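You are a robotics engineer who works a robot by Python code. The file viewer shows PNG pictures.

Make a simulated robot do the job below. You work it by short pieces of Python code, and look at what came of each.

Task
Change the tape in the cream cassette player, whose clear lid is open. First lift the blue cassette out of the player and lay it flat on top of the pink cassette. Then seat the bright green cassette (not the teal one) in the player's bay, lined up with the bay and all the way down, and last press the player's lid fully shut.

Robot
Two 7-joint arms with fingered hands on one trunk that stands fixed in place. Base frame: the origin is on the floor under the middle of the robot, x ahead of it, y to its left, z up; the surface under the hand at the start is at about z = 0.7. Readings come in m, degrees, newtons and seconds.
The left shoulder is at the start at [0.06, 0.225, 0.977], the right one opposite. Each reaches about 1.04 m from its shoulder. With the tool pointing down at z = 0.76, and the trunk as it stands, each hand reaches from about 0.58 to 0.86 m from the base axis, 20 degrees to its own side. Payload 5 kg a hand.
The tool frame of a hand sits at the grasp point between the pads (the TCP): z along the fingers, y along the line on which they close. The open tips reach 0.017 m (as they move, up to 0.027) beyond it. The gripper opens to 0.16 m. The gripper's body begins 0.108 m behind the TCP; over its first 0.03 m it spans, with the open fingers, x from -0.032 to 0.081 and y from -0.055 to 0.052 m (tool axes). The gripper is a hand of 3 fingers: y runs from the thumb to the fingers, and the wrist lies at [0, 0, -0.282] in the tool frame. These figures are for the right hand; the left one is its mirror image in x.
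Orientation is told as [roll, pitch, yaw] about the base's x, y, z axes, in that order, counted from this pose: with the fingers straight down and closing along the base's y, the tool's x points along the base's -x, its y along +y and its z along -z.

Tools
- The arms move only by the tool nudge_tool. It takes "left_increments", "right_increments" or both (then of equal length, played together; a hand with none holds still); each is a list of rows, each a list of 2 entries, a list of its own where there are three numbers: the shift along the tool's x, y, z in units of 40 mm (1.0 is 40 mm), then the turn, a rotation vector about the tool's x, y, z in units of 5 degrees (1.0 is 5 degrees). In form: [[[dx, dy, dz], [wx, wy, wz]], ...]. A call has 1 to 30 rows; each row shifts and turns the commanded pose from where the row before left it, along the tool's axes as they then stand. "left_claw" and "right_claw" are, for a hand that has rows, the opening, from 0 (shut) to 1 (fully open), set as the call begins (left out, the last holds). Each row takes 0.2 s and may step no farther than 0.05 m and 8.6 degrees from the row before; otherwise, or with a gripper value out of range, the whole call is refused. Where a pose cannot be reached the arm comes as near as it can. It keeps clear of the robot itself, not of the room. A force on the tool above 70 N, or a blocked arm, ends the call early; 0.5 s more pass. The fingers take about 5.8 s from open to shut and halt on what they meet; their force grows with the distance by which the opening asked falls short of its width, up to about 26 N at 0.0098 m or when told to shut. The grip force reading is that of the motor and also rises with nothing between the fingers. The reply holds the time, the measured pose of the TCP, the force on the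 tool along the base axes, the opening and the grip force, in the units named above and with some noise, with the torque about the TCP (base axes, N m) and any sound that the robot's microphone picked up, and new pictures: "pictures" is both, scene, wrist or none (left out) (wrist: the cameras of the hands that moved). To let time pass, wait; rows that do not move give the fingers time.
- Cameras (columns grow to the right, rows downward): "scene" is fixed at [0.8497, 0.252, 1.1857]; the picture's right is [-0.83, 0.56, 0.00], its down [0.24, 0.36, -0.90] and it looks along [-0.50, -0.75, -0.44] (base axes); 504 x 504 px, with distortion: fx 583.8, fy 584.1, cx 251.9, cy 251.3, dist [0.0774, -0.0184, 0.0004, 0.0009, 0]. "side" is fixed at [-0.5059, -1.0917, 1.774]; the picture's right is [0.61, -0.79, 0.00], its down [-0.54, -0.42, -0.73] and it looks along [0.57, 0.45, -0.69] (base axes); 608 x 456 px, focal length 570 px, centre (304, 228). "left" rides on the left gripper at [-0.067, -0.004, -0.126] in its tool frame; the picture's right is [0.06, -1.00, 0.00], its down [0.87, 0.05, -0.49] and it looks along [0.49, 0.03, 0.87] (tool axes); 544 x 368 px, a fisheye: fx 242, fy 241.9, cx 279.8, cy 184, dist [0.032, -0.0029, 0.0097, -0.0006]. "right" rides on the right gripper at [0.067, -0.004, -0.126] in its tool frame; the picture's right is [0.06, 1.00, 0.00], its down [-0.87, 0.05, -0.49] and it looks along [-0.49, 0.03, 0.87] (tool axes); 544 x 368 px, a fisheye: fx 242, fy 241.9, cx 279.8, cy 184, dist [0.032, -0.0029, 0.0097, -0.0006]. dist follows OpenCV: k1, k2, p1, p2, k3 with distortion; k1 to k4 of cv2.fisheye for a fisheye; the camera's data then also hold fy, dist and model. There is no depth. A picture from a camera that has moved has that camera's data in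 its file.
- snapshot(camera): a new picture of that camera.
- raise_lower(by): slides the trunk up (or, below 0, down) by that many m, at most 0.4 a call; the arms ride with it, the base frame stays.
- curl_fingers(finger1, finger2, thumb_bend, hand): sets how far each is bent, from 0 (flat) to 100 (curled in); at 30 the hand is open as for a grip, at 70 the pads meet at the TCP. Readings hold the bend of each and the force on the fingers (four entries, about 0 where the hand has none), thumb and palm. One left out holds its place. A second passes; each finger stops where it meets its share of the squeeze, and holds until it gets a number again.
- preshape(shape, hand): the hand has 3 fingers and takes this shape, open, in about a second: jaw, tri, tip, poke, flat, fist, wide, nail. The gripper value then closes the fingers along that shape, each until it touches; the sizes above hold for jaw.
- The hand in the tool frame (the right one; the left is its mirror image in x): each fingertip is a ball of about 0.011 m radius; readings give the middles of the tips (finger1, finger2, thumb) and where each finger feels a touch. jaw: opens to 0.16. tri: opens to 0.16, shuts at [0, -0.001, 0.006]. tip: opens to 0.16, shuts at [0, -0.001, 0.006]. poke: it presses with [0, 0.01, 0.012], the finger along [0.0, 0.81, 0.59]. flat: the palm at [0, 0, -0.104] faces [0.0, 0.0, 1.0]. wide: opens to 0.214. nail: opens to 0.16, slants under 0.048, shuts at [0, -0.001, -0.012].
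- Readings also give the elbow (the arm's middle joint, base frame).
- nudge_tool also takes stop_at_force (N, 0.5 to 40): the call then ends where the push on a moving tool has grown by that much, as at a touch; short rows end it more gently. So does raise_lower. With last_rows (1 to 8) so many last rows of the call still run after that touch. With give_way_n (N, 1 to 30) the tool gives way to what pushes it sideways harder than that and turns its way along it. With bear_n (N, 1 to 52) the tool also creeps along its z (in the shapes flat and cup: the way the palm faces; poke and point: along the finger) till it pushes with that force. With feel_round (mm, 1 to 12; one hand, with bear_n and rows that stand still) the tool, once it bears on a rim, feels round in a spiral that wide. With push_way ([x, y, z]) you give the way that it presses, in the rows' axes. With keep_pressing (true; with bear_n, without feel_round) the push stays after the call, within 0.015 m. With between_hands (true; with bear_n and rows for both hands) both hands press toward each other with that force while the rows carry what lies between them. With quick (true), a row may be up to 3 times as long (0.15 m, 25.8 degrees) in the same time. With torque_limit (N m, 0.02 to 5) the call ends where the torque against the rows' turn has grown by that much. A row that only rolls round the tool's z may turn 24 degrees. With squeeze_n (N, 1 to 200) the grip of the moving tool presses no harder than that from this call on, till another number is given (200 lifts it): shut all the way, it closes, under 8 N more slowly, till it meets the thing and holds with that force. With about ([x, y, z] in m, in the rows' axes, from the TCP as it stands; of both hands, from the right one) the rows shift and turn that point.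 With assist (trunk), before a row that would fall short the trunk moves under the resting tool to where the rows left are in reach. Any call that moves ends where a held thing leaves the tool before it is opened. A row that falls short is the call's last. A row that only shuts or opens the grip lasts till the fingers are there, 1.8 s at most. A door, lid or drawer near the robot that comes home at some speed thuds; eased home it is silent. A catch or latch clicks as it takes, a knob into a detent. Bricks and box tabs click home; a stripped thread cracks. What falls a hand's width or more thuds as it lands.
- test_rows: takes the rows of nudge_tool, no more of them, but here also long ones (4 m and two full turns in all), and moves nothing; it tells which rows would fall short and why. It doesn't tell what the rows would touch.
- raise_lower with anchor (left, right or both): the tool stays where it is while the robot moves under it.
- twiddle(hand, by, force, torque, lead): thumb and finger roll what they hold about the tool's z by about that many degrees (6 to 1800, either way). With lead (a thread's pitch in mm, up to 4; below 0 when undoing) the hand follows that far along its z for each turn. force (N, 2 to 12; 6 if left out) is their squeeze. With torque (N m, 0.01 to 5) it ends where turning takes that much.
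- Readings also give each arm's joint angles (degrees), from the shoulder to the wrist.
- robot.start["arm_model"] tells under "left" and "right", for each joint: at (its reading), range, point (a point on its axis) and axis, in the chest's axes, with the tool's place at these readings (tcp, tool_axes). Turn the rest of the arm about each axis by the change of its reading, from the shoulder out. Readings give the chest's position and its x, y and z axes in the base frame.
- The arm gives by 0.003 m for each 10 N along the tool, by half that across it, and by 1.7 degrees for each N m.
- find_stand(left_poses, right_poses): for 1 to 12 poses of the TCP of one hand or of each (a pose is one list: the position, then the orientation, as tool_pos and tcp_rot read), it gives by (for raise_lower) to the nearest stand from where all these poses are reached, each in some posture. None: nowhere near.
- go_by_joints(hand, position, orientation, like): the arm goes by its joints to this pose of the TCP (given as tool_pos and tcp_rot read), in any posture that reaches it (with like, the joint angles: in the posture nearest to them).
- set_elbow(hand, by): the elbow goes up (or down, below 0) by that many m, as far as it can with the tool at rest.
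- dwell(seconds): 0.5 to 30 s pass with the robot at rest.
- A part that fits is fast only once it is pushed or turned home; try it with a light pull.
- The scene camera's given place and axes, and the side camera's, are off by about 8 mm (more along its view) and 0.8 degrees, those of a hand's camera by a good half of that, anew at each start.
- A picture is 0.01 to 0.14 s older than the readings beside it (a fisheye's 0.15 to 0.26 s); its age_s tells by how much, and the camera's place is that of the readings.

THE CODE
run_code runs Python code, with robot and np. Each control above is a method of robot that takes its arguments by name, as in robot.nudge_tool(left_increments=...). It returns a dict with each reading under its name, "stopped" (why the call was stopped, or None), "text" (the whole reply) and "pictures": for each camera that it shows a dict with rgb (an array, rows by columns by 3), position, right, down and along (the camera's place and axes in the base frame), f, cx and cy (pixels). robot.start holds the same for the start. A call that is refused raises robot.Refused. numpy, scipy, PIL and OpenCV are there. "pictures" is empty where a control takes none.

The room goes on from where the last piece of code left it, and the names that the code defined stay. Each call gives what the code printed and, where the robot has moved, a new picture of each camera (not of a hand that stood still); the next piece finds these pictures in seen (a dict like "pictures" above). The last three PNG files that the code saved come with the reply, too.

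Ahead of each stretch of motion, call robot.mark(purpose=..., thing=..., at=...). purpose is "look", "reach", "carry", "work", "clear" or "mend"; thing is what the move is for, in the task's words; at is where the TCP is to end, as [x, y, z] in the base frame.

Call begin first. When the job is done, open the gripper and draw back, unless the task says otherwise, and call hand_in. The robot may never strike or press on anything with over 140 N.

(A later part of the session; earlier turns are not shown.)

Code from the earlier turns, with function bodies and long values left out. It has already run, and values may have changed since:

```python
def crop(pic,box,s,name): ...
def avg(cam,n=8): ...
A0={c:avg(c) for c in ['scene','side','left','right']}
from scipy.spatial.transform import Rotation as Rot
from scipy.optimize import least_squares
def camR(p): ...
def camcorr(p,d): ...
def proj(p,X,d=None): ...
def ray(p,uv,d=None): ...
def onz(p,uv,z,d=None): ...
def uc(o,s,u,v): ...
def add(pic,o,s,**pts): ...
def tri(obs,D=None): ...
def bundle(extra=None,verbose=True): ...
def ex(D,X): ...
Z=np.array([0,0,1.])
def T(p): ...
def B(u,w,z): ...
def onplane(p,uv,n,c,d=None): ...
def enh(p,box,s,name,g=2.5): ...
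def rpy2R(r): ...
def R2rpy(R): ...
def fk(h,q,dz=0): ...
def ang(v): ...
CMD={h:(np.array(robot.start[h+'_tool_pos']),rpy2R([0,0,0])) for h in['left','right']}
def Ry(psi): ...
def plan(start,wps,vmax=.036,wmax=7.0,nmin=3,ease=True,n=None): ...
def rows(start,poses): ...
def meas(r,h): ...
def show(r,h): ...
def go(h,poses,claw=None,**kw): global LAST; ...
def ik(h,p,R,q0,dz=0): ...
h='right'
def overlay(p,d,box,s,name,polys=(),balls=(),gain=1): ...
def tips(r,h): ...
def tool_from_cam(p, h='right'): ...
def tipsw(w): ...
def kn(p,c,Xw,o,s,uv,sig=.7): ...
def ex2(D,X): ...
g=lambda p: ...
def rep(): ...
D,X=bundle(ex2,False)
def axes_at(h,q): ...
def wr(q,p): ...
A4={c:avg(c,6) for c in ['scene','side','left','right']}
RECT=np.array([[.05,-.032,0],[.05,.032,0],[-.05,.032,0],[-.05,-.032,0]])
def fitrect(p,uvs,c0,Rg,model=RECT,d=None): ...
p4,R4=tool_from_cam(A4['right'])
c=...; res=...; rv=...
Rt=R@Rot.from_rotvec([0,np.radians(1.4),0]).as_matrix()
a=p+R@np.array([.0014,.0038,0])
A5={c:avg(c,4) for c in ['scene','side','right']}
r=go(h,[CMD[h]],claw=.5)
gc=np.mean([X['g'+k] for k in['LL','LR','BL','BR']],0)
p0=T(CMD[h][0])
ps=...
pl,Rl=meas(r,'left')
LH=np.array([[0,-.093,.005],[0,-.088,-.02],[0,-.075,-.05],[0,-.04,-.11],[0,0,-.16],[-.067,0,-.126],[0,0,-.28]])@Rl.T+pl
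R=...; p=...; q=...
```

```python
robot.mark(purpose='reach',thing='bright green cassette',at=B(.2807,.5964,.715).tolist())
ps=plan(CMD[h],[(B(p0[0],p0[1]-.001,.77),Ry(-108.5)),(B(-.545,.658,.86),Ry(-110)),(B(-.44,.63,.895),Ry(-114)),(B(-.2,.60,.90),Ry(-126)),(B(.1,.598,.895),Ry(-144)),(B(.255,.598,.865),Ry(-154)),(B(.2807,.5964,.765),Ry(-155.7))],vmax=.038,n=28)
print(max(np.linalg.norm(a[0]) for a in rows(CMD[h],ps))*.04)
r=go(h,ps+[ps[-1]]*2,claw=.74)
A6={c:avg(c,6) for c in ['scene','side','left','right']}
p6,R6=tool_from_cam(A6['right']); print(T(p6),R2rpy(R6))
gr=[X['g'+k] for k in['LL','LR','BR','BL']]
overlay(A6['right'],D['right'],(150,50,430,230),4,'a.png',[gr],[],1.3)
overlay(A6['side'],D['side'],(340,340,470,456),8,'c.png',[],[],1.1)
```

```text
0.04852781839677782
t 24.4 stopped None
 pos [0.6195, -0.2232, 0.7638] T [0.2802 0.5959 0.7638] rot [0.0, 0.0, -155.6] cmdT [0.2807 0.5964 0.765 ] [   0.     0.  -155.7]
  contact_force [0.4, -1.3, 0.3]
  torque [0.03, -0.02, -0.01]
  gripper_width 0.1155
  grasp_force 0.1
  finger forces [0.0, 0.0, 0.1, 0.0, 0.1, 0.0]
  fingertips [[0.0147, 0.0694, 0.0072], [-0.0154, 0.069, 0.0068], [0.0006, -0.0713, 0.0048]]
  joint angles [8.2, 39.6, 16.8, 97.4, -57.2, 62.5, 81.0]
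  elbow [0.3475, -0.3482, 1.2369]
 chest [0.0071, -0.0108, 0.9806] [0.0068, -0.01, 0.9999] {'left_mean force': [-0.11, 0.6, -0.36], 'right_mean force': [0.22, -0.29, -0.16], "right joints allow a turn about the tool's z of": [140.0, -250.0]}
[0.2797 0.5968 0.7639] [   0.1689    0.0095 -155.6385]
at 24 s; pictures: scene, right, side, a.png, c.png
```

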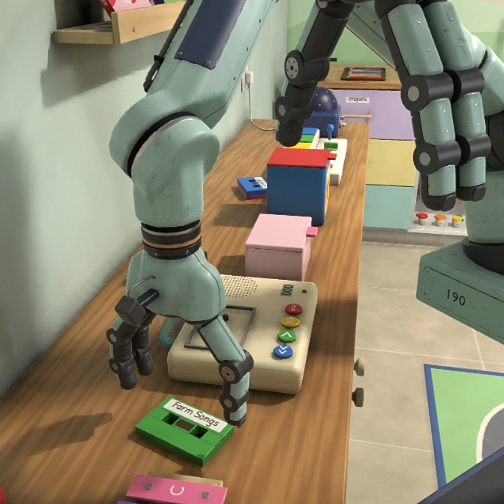

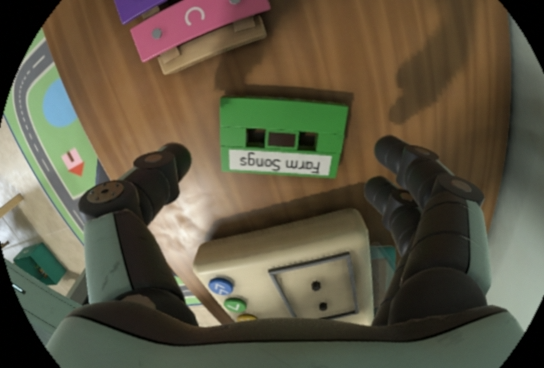

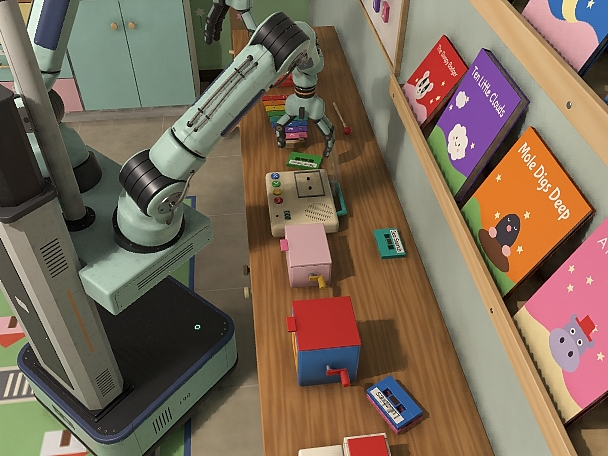

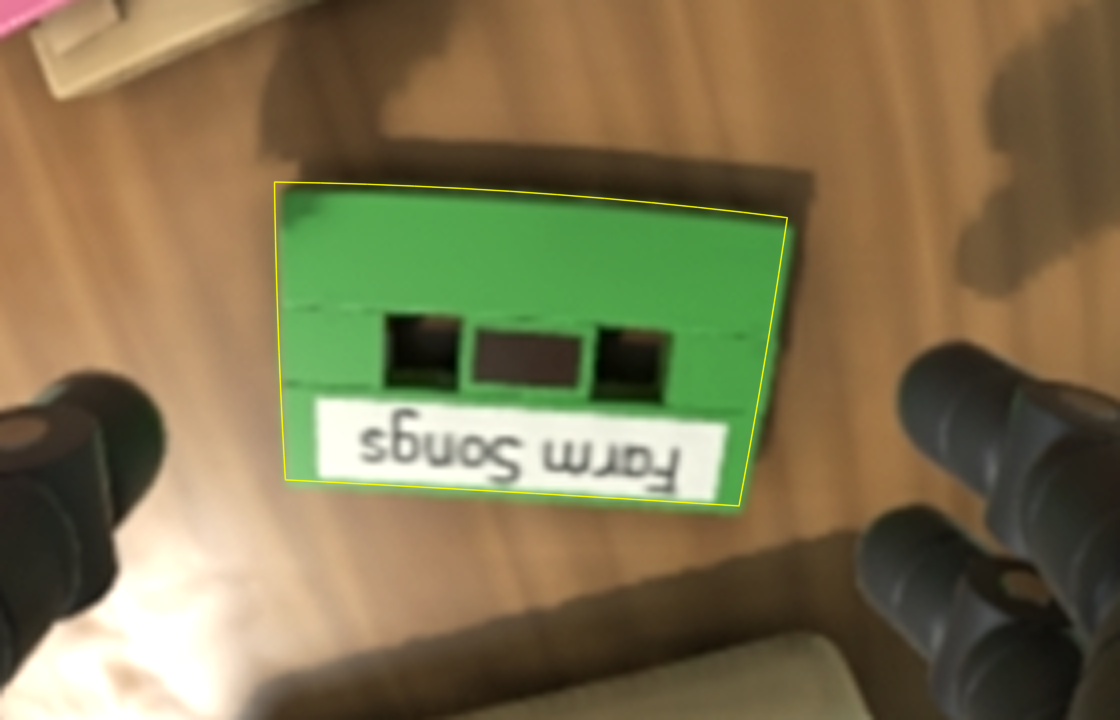

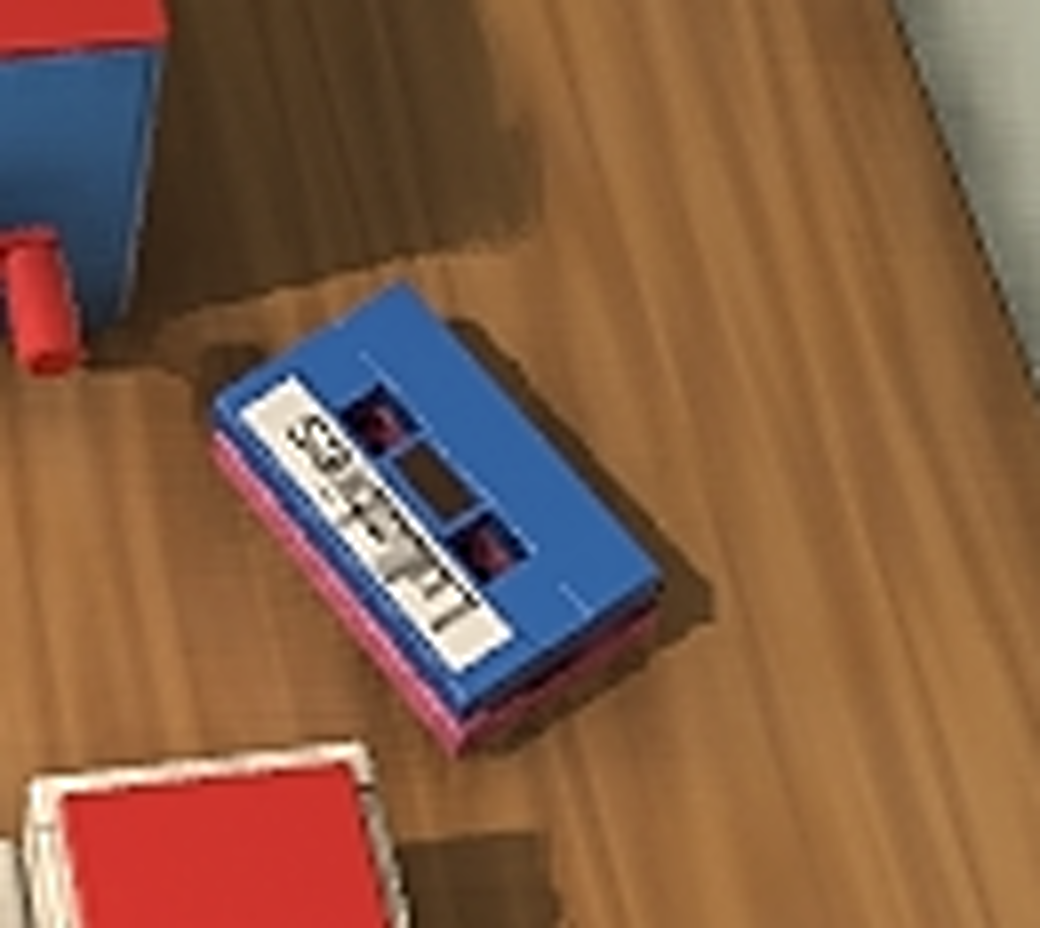

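```python
RECTG=np.array([[.032,-.05,0],[.032,.05,0],[-.032,.05,0],[-.032,-.05,0]])
gpts=[(281,188),(795,226),(742,515),(291,486)]
c,rv,res=fitrect(A6['right'],np.array([uc((150,50),4,*a) for a in gpts]),p6-.05*Z,R6,RECTG,D['right'])
print('green in tool',R6.T@(c-p6),rv,res,T(c))
by=[X[k] for k in['HL','HR','FR','FL']]
overlay(A6['right'],D['right'],(190,220,390,335),6,'a.png',[by],[],1.5)
overlay(A4['left'],D['left'],(355,60,465,170),10,'b.png',[by],[],1.1)
overlay(A6['side'],D['side'],(265,160,345,220),13,'c.png',[by],[],1.2)
```

```text
green in tool [-0.0009  0.0003  0.055 ] [-0.5133 -0.2087  0.143 ] [ 0.2074  0.3343 -0.0984  0.1188  0.4505 -0.1821 -0.561  -0.2819] [0.2787 0.5969 0.7089]
at 24 s; pictures: a.png, b.png, c.png
```

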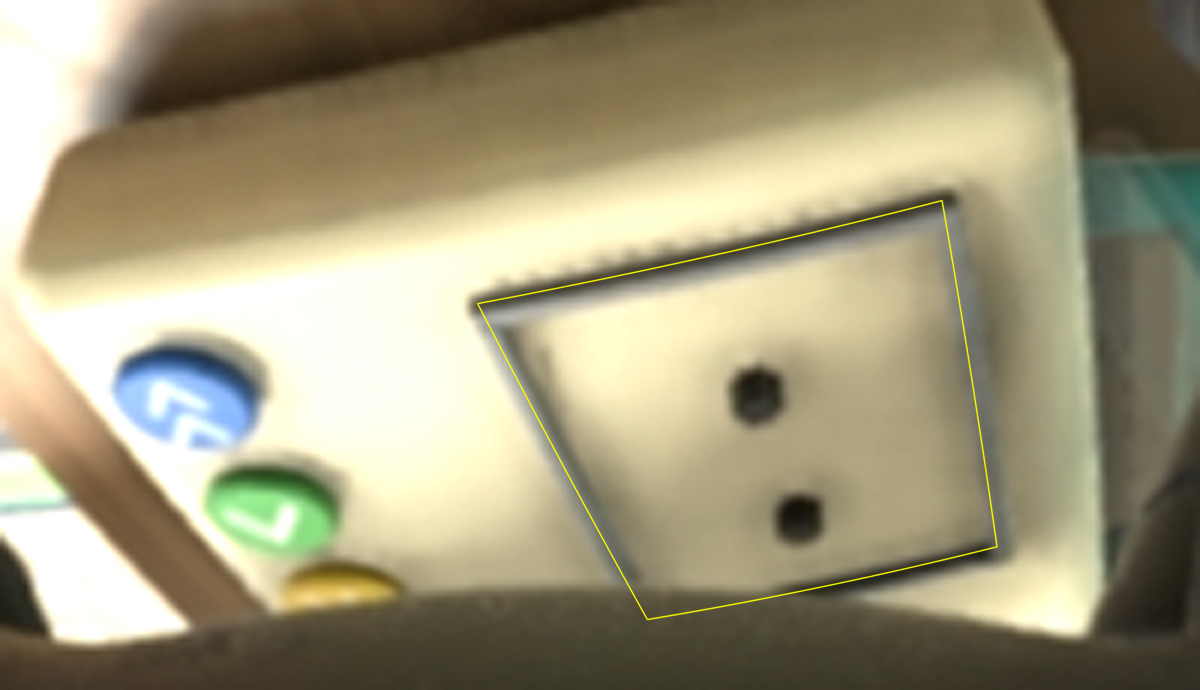

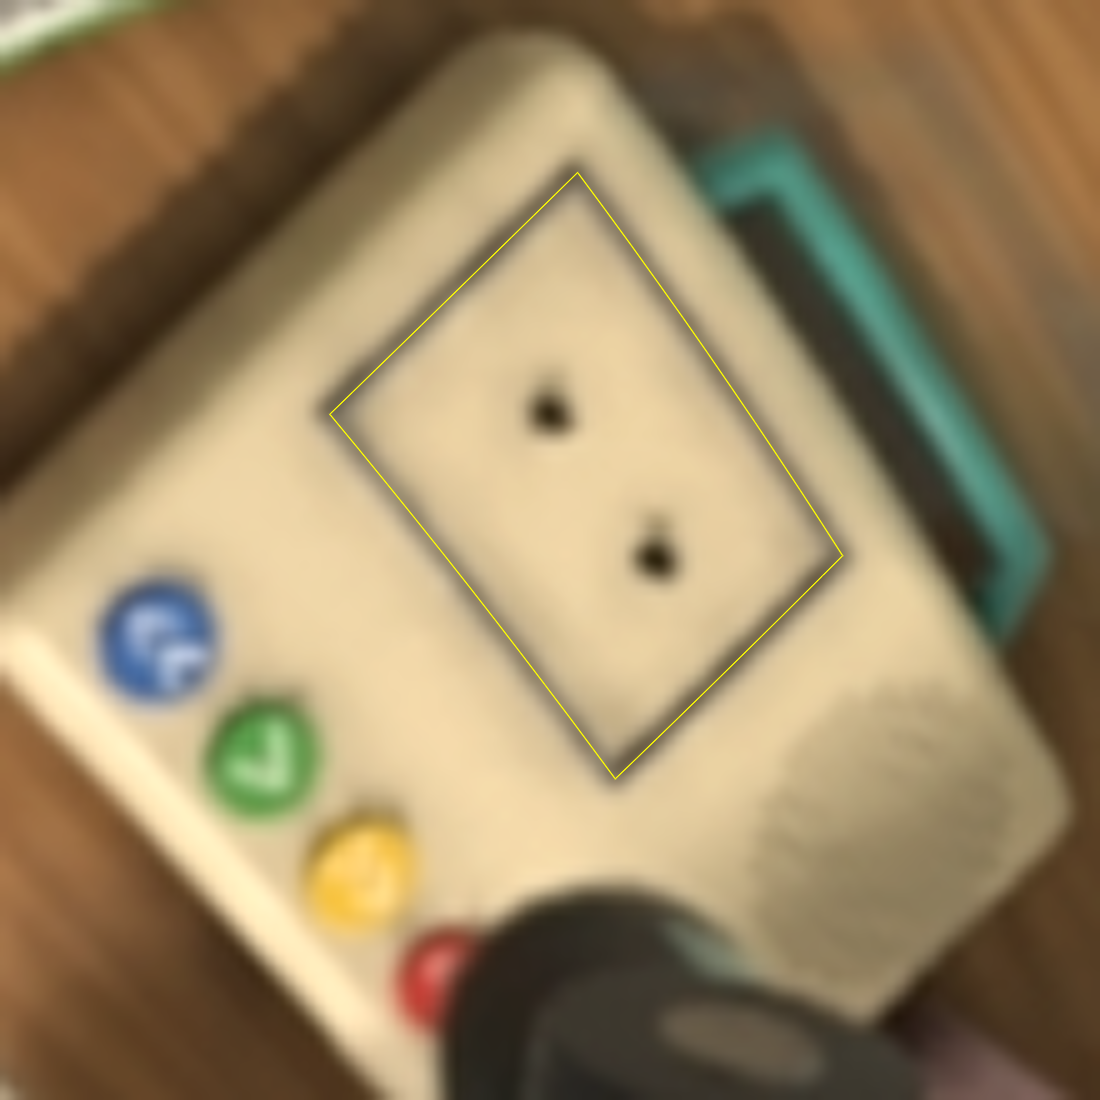

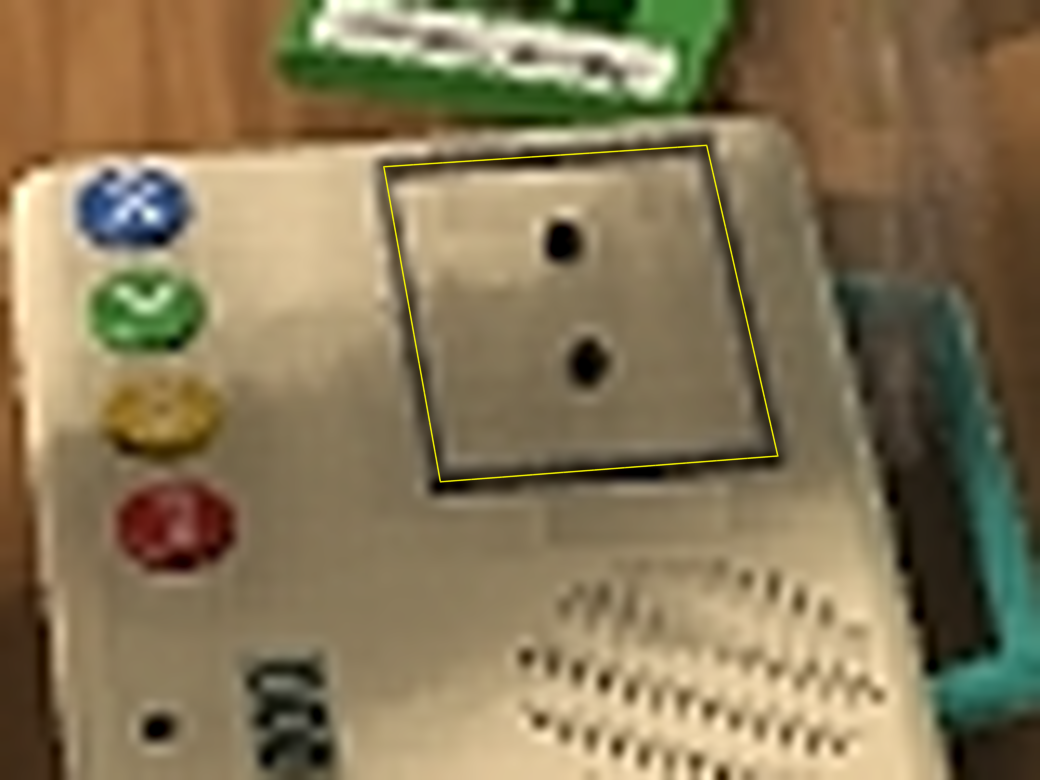

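```python
p,R=CMD[h]
a=p+R@np.array([-.0009,.0005,0])
ps=plan(CMD[h],[(a-.02*Z,R),(a-.044*Z,R)],vmax=.005,ease=False)
ps+=[(a-z*Z,R) for z in (.047,.049,.0505)]
ps+=[ps[-1]]*2
r=go(h,ps,claw=.70,stop_at_force=2.5)
A7={c:avg(c,4) for c in ['scene','right']}
overlay(A7['scene'],D['scene'],(100,360,270,490),7,'b.png',[],tips(r,h),1.2)
overlay(A7['right'],D['right'],(130,60,450,240),4,'a.png',[],tips(r,h),1.3)
```

```text
t 27.2 stopped stopped in row 12 (right hand): the force on the tool changed by as much as was asked; the commanded pose now lies on the row's line, as far along as the tool got
 pos [0.6202, -0.2257, 0.7179] T [0.279  0.5981 0.7179] rot [0.0, 0.0, -155.6] cmdT [0.2797 0.5965 0.7145] [   0.     0.  -155.7]
  contact_force [0.0, -0.8, 0.3]
  torque [-0.01, 0.02, 0.02]
  gripper_width 0.1122
  grasp_force 0.0
  finger forces [0.1, 0.0, 0.1, 0.0, 0.0, 0.0]
  fingertips [[0.0145, 0.0673, 0.0072], [-0.0152, 0.0668, 0.0055], [-0.0001, -0.0682, 0.0049]]
  joint angles [8.5, 43.4, 14.6, 98.3, -58.1, 56.6, 84.6]
  elbow [0.3644, -0.3513, 1.212]
 chest [0.0071, -0.0108, 0.9806] [0.0068, -0.0099, 0.9999] {"right joints allow a turn about the tool's z of": [130.0, -260.0], 'stopped in row 12 (right hand)': "the force on the tool changed by as much as was asked; the commanded pose now lies on the row's line, as far along as the tool got"}
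at 27 s; pictures: scene, right, side, b.png, a.png
```

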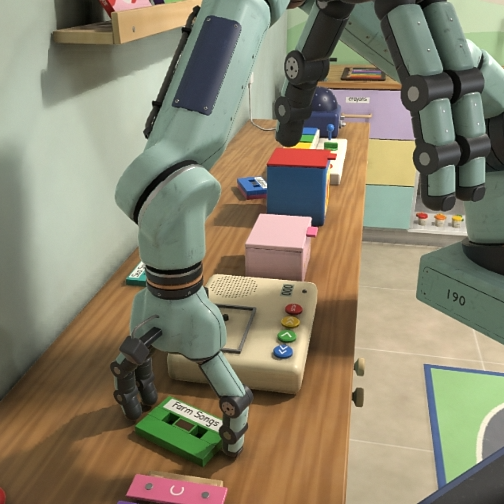

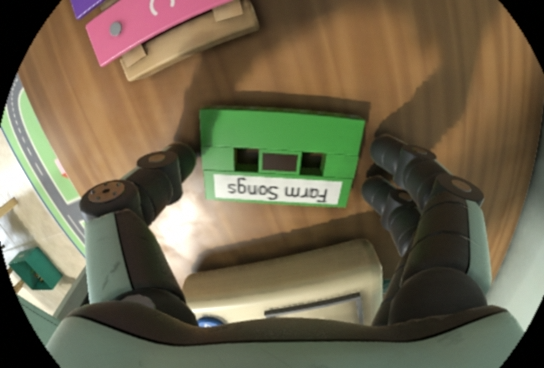

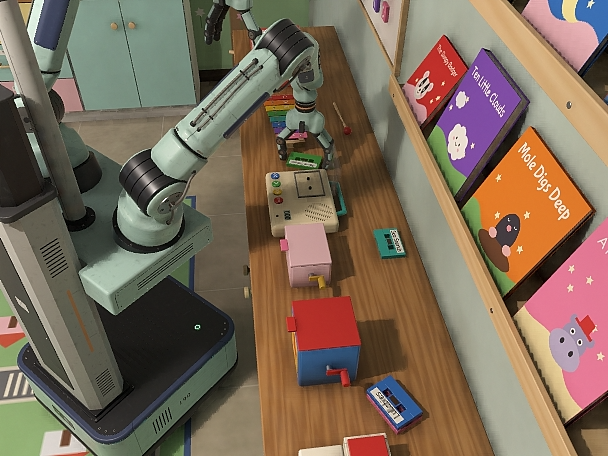

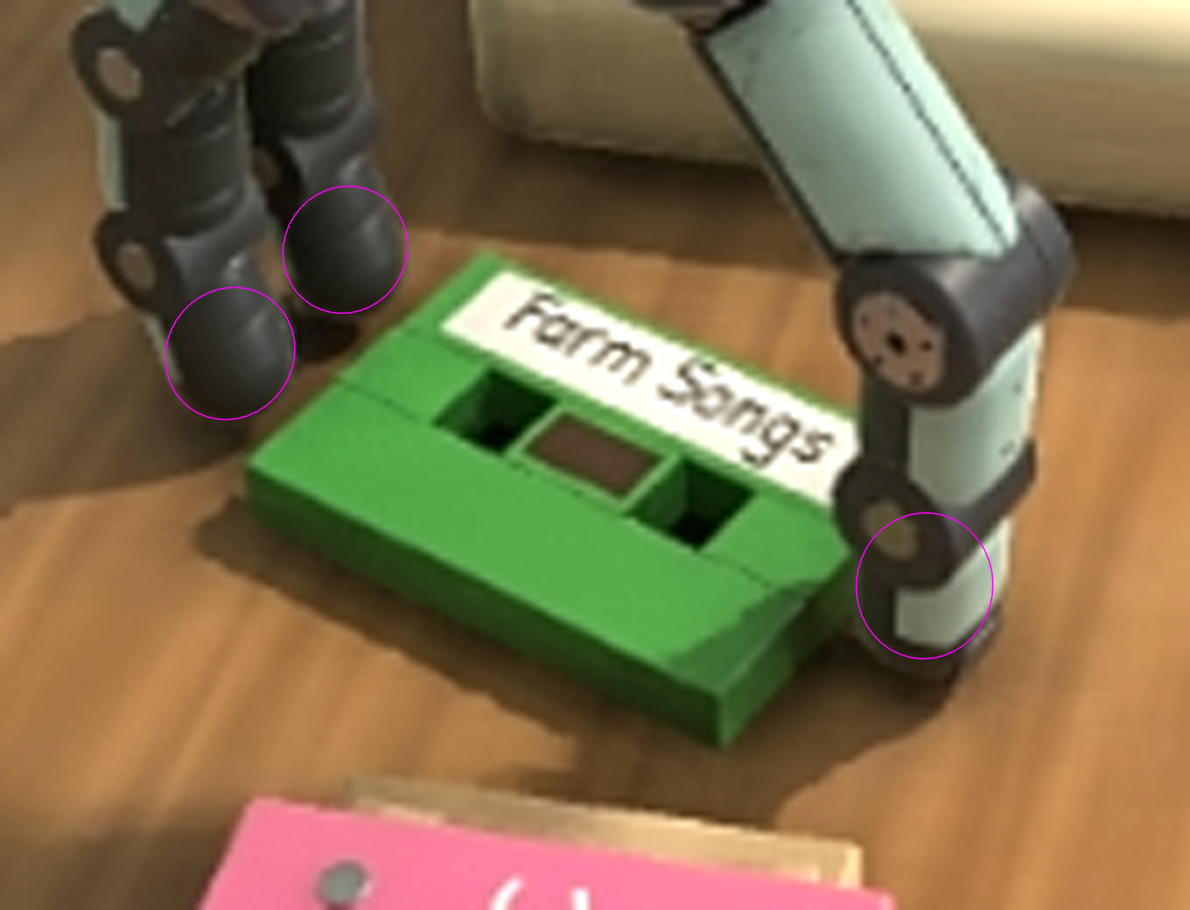

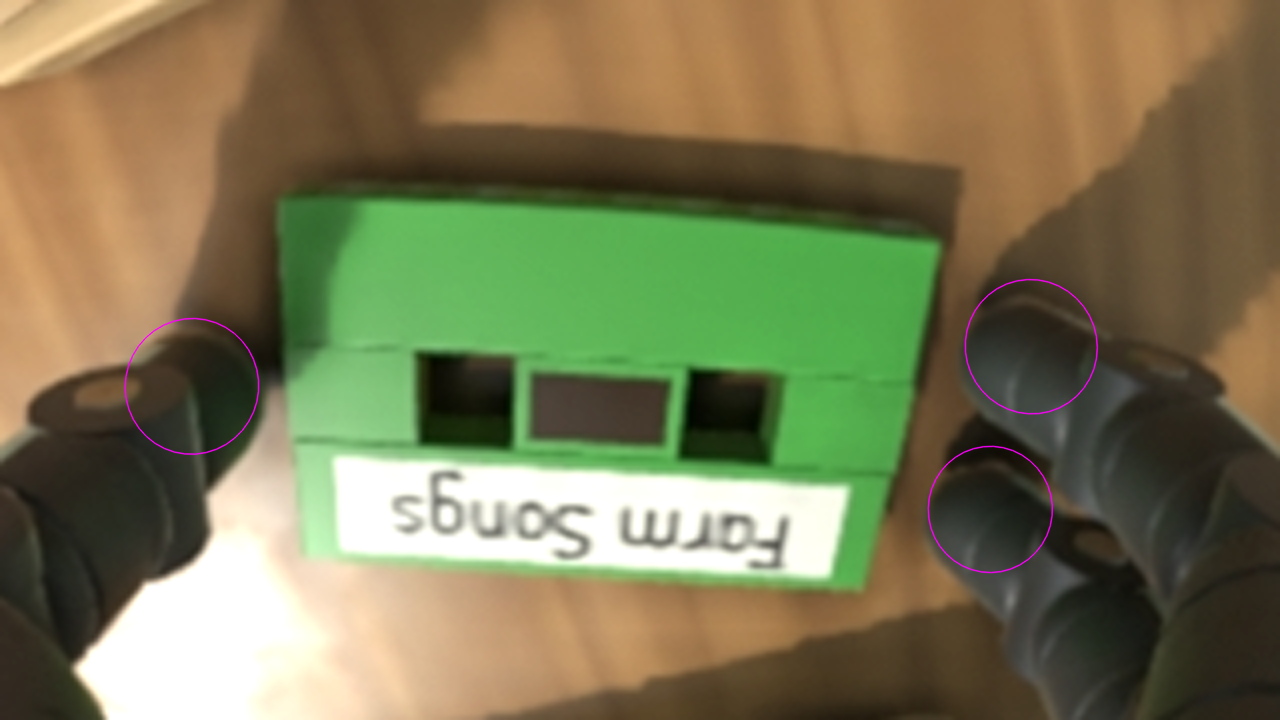

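```python
p,R=CMD[h]
ps=[(p-.0008*Z,R)]*3
r=go(h,ps,claw=.5,squeeze_n=12)
A8={c:avg(c,4) for c in ['scene','right']}
overlay(A8['scene'],D['scene'],(100,360,270,490),7,'b.png',[],[],1.2)
overlay(A8['right'],D['right'],(130,60,450,240),4,'a.png',[],[],1.3)
```

```text
t 28.7 stopped None
 pos [0.6197, -0.2258, 0.7181] T [0.2785 0.5979 0.7181] rot [0.1, 0.0, -155.6] cmdT [0.279  0.5981 0.7171] [   0.     0.  -155.7]
  contact_force [0.3, -0.8, 2.8]
  torque [-0.04, -0.01, -0.01]
  gripper_width 0.094
  grasp_force 11.8
  finger forces [6.4, 6.0, 0.1, 0.0, 10.6, 0.0]
  fingertips [[0.0151, 0.0571, 0.0063], [-0.0151, 0.0567, 0.0061], [0.0003, -0.0606, 0.0046]]
  joint angles [8.5, 43.4, 14.6, 98.4, -58.2, 56.6, 84.7]
  elbow [0.3627, -0.3484, 1.2174]
 chest [0.007, -0.0109, 0.9806] [0.0068, -0.01, 0.9999] {'left_mean force': [-0.08, 0.01, -0.16], 'right_mean force': [0.38, -0.6, 2.48], 'right_touch': [[0.016, 0.0504, 0.0069], [-0.0153, 0.0503, 0.008], [0.0002, -0.0502, 0.0059]], "right joints allow a turn about the tool's z of": [130.0, -260.0]}
at 29 s; pictures: scene, right, side, b.png, a.png
```

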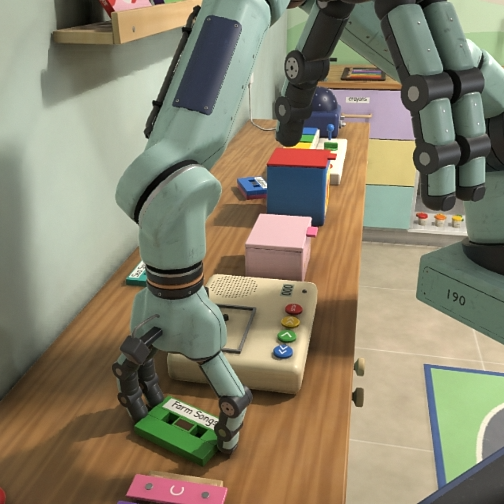

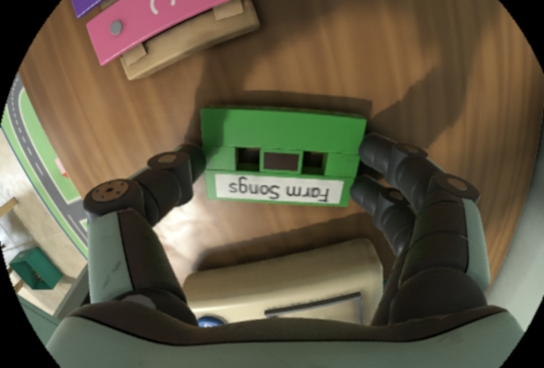

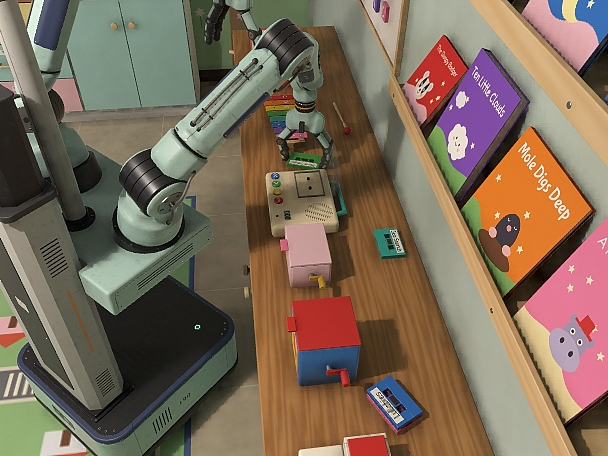

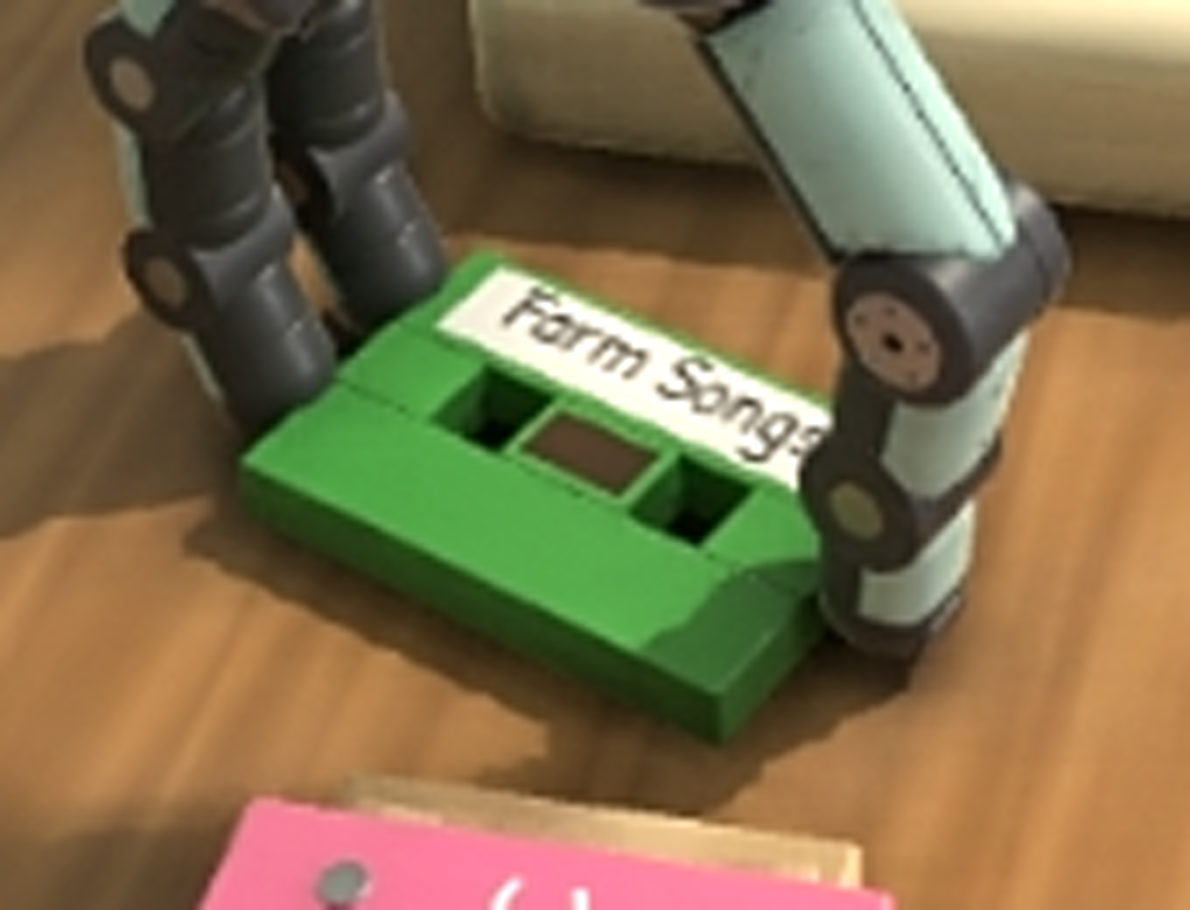

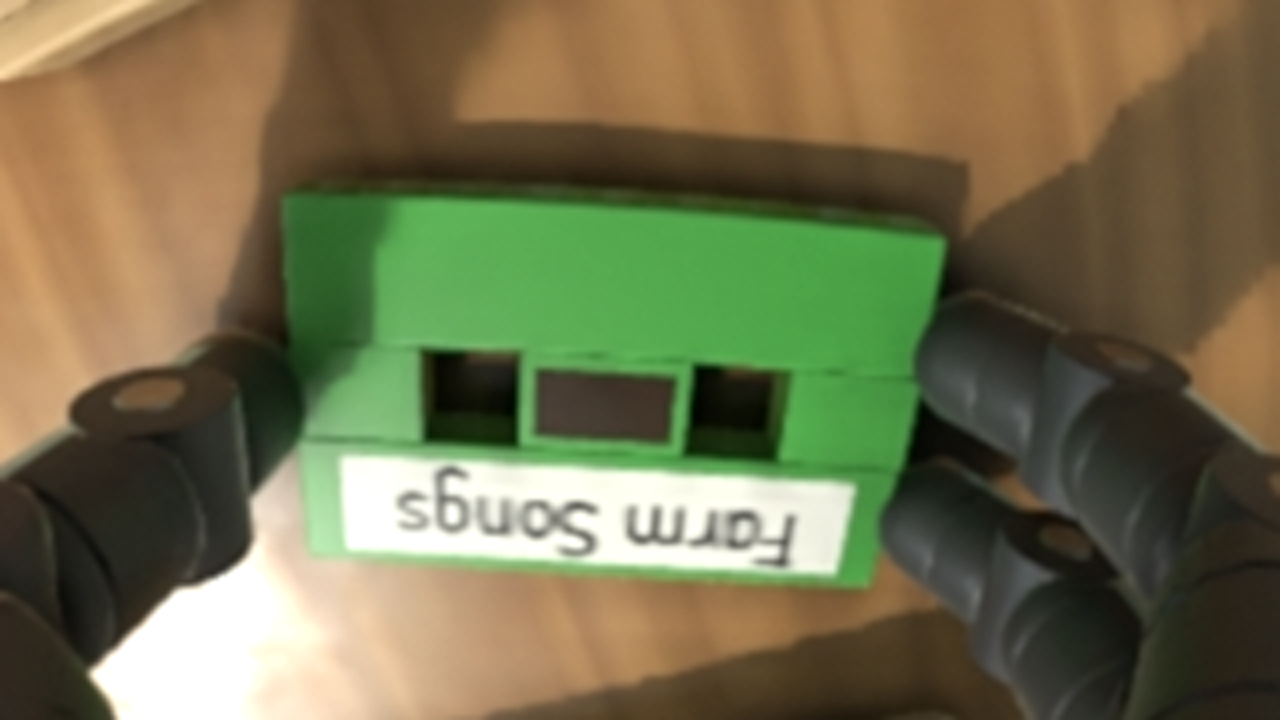

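```python
robot.mark(purpose='carry',thing='bright green cassette',at=B(.1203,.590,.765).tolist())
p,R=CMD[h]
r=go(h,[(p+z*Z,R) for z in (.004,.011,.02)])
tz=np.array(r.get('right_touch',[]))
if len(tz)==3 and tz[:,2].max()<.0105 and r['right_gripper_width']>.091 and not r['stopped']:
    ps=plan(CMD[h],[(B(.275,.596,.768),Ry(-145)),(B(.26,.592,.79),Ry(-122)),(B(.22,.588,.80),Ry(-90)),(B(.15,.588,.80),Ry(-55)),(B(.1203,.590,.783),Ry(-45))],vmax=.025,wmax=7)
    print(len(ps))
    r=go(h,ps+[ps[-1]]*2)
A9={c:avg(c,6) for c in ['scene','side','left','right']}
p9,R9=tool_from_cam(A9['right']); print(T(p9),R2rpy(R9))
overlay(A9['right'],D['right'],(150,40,420,230),5,'a.png',[by],[],1.3)
overlay(A9['scene'],D['scene'],(150,260,300,380),8,'b.png',[],[],1.2)
```

```text
t 29.7 stopped None
 pos [0.6207, -0.2253, 0.7372] T [0.2796 0.5982 0.7372] rot [0.0, 0.1, -155.6] cmdT [0.279  0.5981 0.7371] [   0.     0.  -155.7]
  contact_force [0.1, 0.0, -0.2]
  torque [-0.01, -0.01, -0.01]
  gripper_width 0.0934
  grasp_force 11.8
  finger forces [5.8, 5.4, 0.1, 0.0, 11.1, 0.0]
  fingertips [[0.0151, 0.0571, 0.0063], [-0.0151, 0.0567, 0.0061], [-0.0011, -0.061, 0.0052]]
  joint angles [8.2, 41.7, 15.1, 98.0, -57.2, 58.7, 82.7]
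  elbow [0.3539, -0.3502, 1.2269]
 chest [0.0072, -0.0108, 0.9806] [0.0069, -0.0099, 0.9999] {'right_touch': [[0.0147, 0.0486, 0.0067], [-0.0141, 0.0473, 0.0058], [0.0005, -0.0523, 0.0058]], "right joints allow a turn about the tool's z of": [140.0, -260.0]}
19
t 34.0 stopped None
 pos [0.5005, -0.3314, 0.7821] T [0.1196 0.5882 0.7821] rot [0.1, 0.2, -45.3] cmdT [0.1203 0.59   0.783 ] [  0.   0. -45.]
  contact_force [-0.2, -0.7, -0.6]
  torque [-0.02, -0.05, -0.01]
  gripper_width 0.0934
  grasp_force 12.2
  finger forces [6.0, 5.4, 0.0, 0.0, 11.0, 0.1]
  fingertips [[0.0151, 0.0571, 0.0063], [-0.0151, 0.0567, 0.0061], [-0.0011, -0.061, 0.0052]]
  joint angles [34.6, 24.0, 32.4, 118.5, -61.3, 57.3, -31.2]
  elbow [0.2313, -0.4334, 1.2759]
 chest [0.0071, -0.0109, 0.9803] [0.0068, -0.01, 0.9999] {'left_mean force': [-0.04, 0.02, 0.16], 'right_mean force': [-0.41, -0.35, -0.32], 'right_touch': [[0.0142, 0.0479, 0.0056], [-0.0153, 0.0481, 0.0062], [-0.0004, -0.0518, 0.0063]], "right joints allow a turn about the tool's z of": [360.0, -140.0]}
[0.121  0.5893 0.7827] [  0.1544   0.1832 -45.3551]
at 34 s; pictures: scene, right, side, a.png, b.png
```

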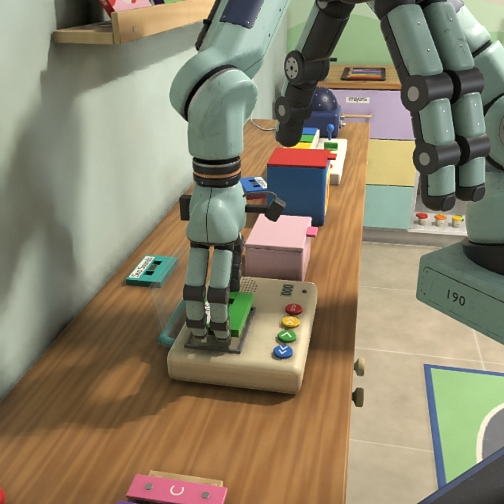

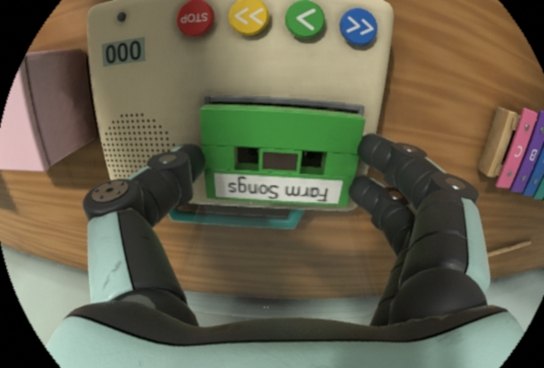

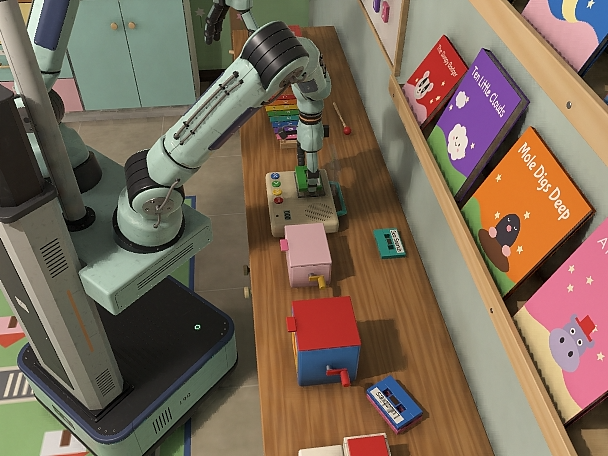

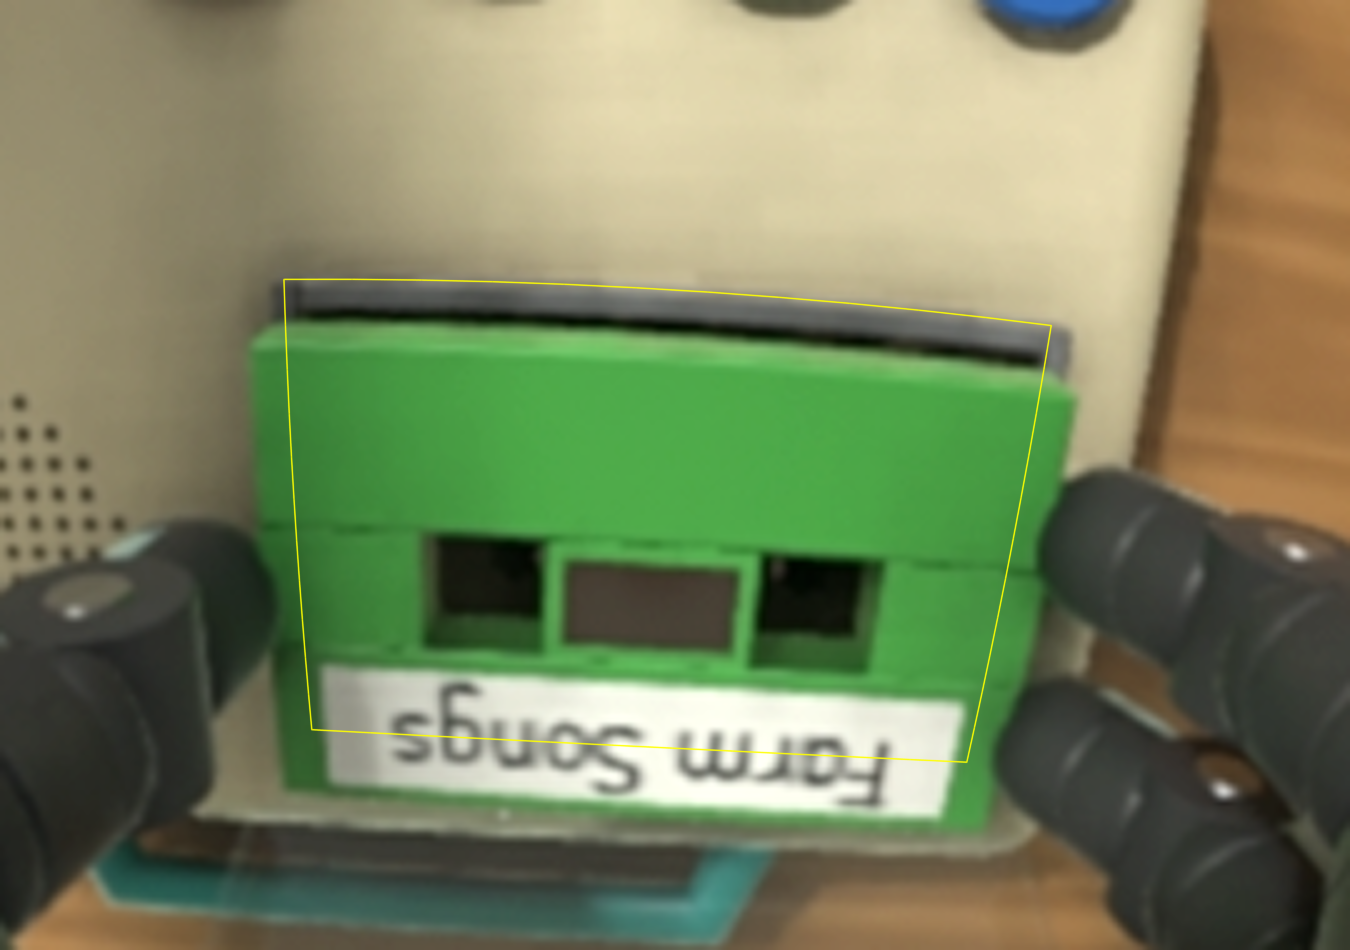

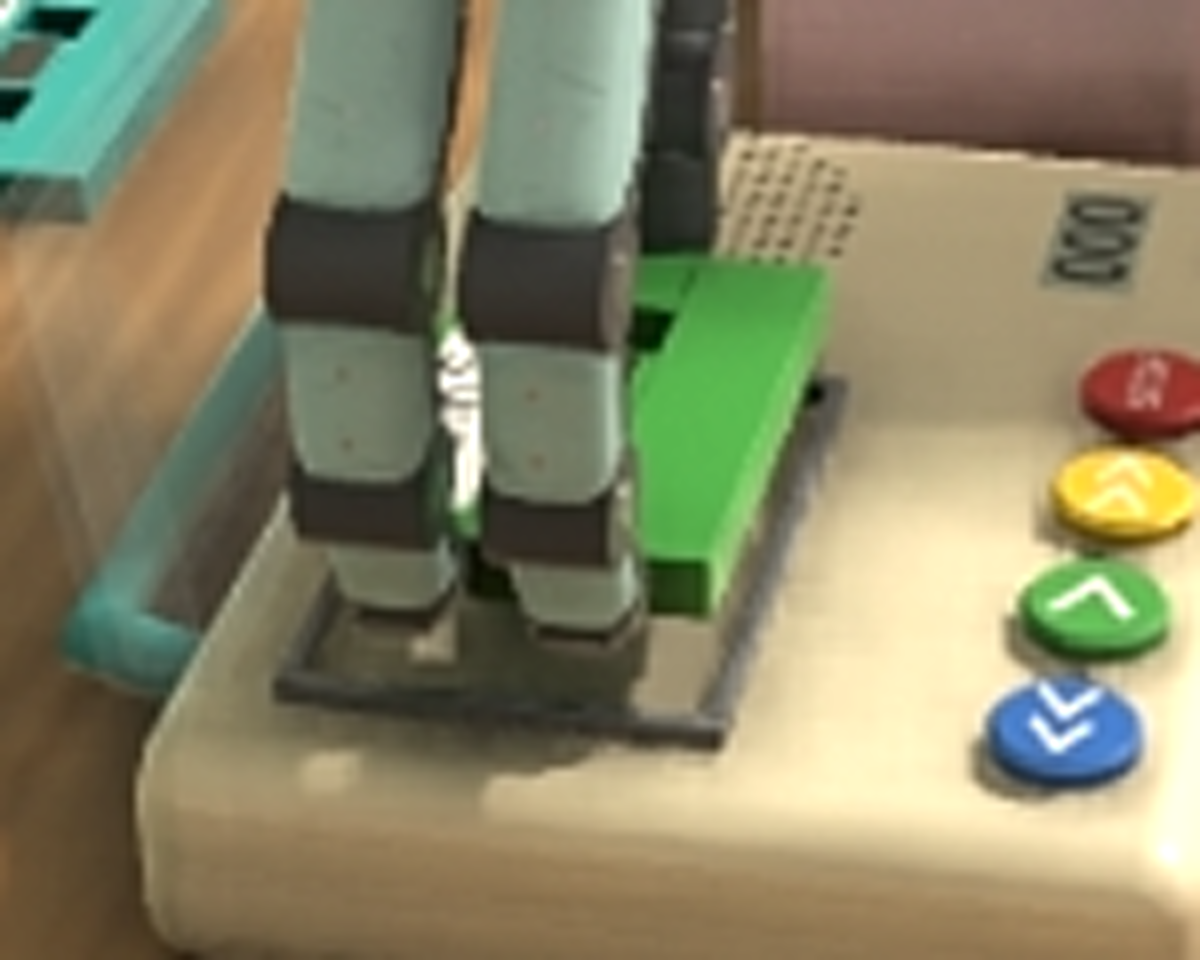

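```python
o=(150,40)
c,rv,res=fitrect(A9['right'],np.array([uc(o,5,*a) for a in [(252,351),(1077,398),(989,833),(283,790)]]),p9,R9,RECTG,D['right'])
print('green in tool',R9.T@(c-p9),rv,res,T(c))
print(T(c+RECTG@(R9@Rot.from_rotvec(np.radians(rv)).as_matrix()).T))
for z in (.746,.748,.75):
    Q=T(onz(A9['right'],[uc(o,5,*a) for a in [(273,281),(1073,329),(305,313),(1041,356),(670,287),(670,317),(515,558),(795,572)]],z,D['right']))
    print(z,Q[:,:2].round(4).tolist(),'mid u',Q[:2,0].mean(),'len',Q[1,0]-Q[0,0])
print('buttons',T(onz(A9['right'],[(195.5,17),(248.5,15.5),(305,19.5),(358,26.5)],.7477,D['right'])))
print('scene cas',T(onz(A9['scene'],[uc((150,260),8,*a) for a in [(712,560),(828,265)]],T(c)[2],D['scene'])))
print('scene rim',T(onz(A4['scene'],[uc((140,240),6,*a) for a in [(266,632),(606,668),(697,404),(397,376)]],.748,D['scene'])))
overlay(A9['right'],D['right'],(220,130,340,190),10,'a.png',[],[],5)
overlay(A9['left'],D['left'],(355,60,465,170),10,'b.png',[],[],1.2)
```

```text
green in tool [-0.0003 -0.0015  0.0094] [-1.399   0.7349 -0.6316] [-0.4734 -0.7498  0.1264 -0.092  -0.8346  0.2677  1.1978  0.6164] [0.1195 0.5896 0.7733]
[[0.0694 0.5578 0.7724]
 [0.1693 0.5574 0.7751]
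 [0.1697 0.6214 0.7741]
 [0.0697 0.6218 0.7714]]
0.746 [[0.0647, 0.5538], [0.1782, 0.5535], [0.0693, 0.5584], [0.174, 0.5581], [0.1202, 0.5531], [0.1205, 0.5573], [0.0999, 0.5946], [0.1418, 0.5944]] mid u 0.1214281945306455 len 0.1135121775838884
0.748 [[0.0653, 0.5535], [0.1774, 0.5532], [0.0698, 0.558], [0.1733, 0.5577], [0.1202, 0.5528], [0.1205, 0.557], [0.1, 0.5938], [0.1415, 0.5936]] mid u 0.12135424900052186 len 0.11216000126760474
0.75 [[0.0659, 0.5532], [0.1767, 0.5529], [0.0703, 0.5577], [0.1726, 0.5573], [0.1201, 0.5525], [0.1204, 0.5566], [0.1002, 0.593], [0.1411, 0.5928]] mid u 0.12128030347039825 len 0.11080782495132108
buttons [[0.0591 0.4987 0.7477]
 [0.0944 0.4988 0.7477]
 [0.1305 0.4995 0.7477]
 [0.1658 0.4993 0.7477]]
scene cas [[0.1662 0.5552 0.7733]
 [0.068  0.5551 0.7733]]
scene rim [[0.1776 0.6272 0.748 ]
 [0.1771 0.5505 0.748 ]
 [0.0653 0.5518 0.748 ]
 [0.0657 0.6279 0.748 ]]
at 34 s; pictures: a.png, b.png
```

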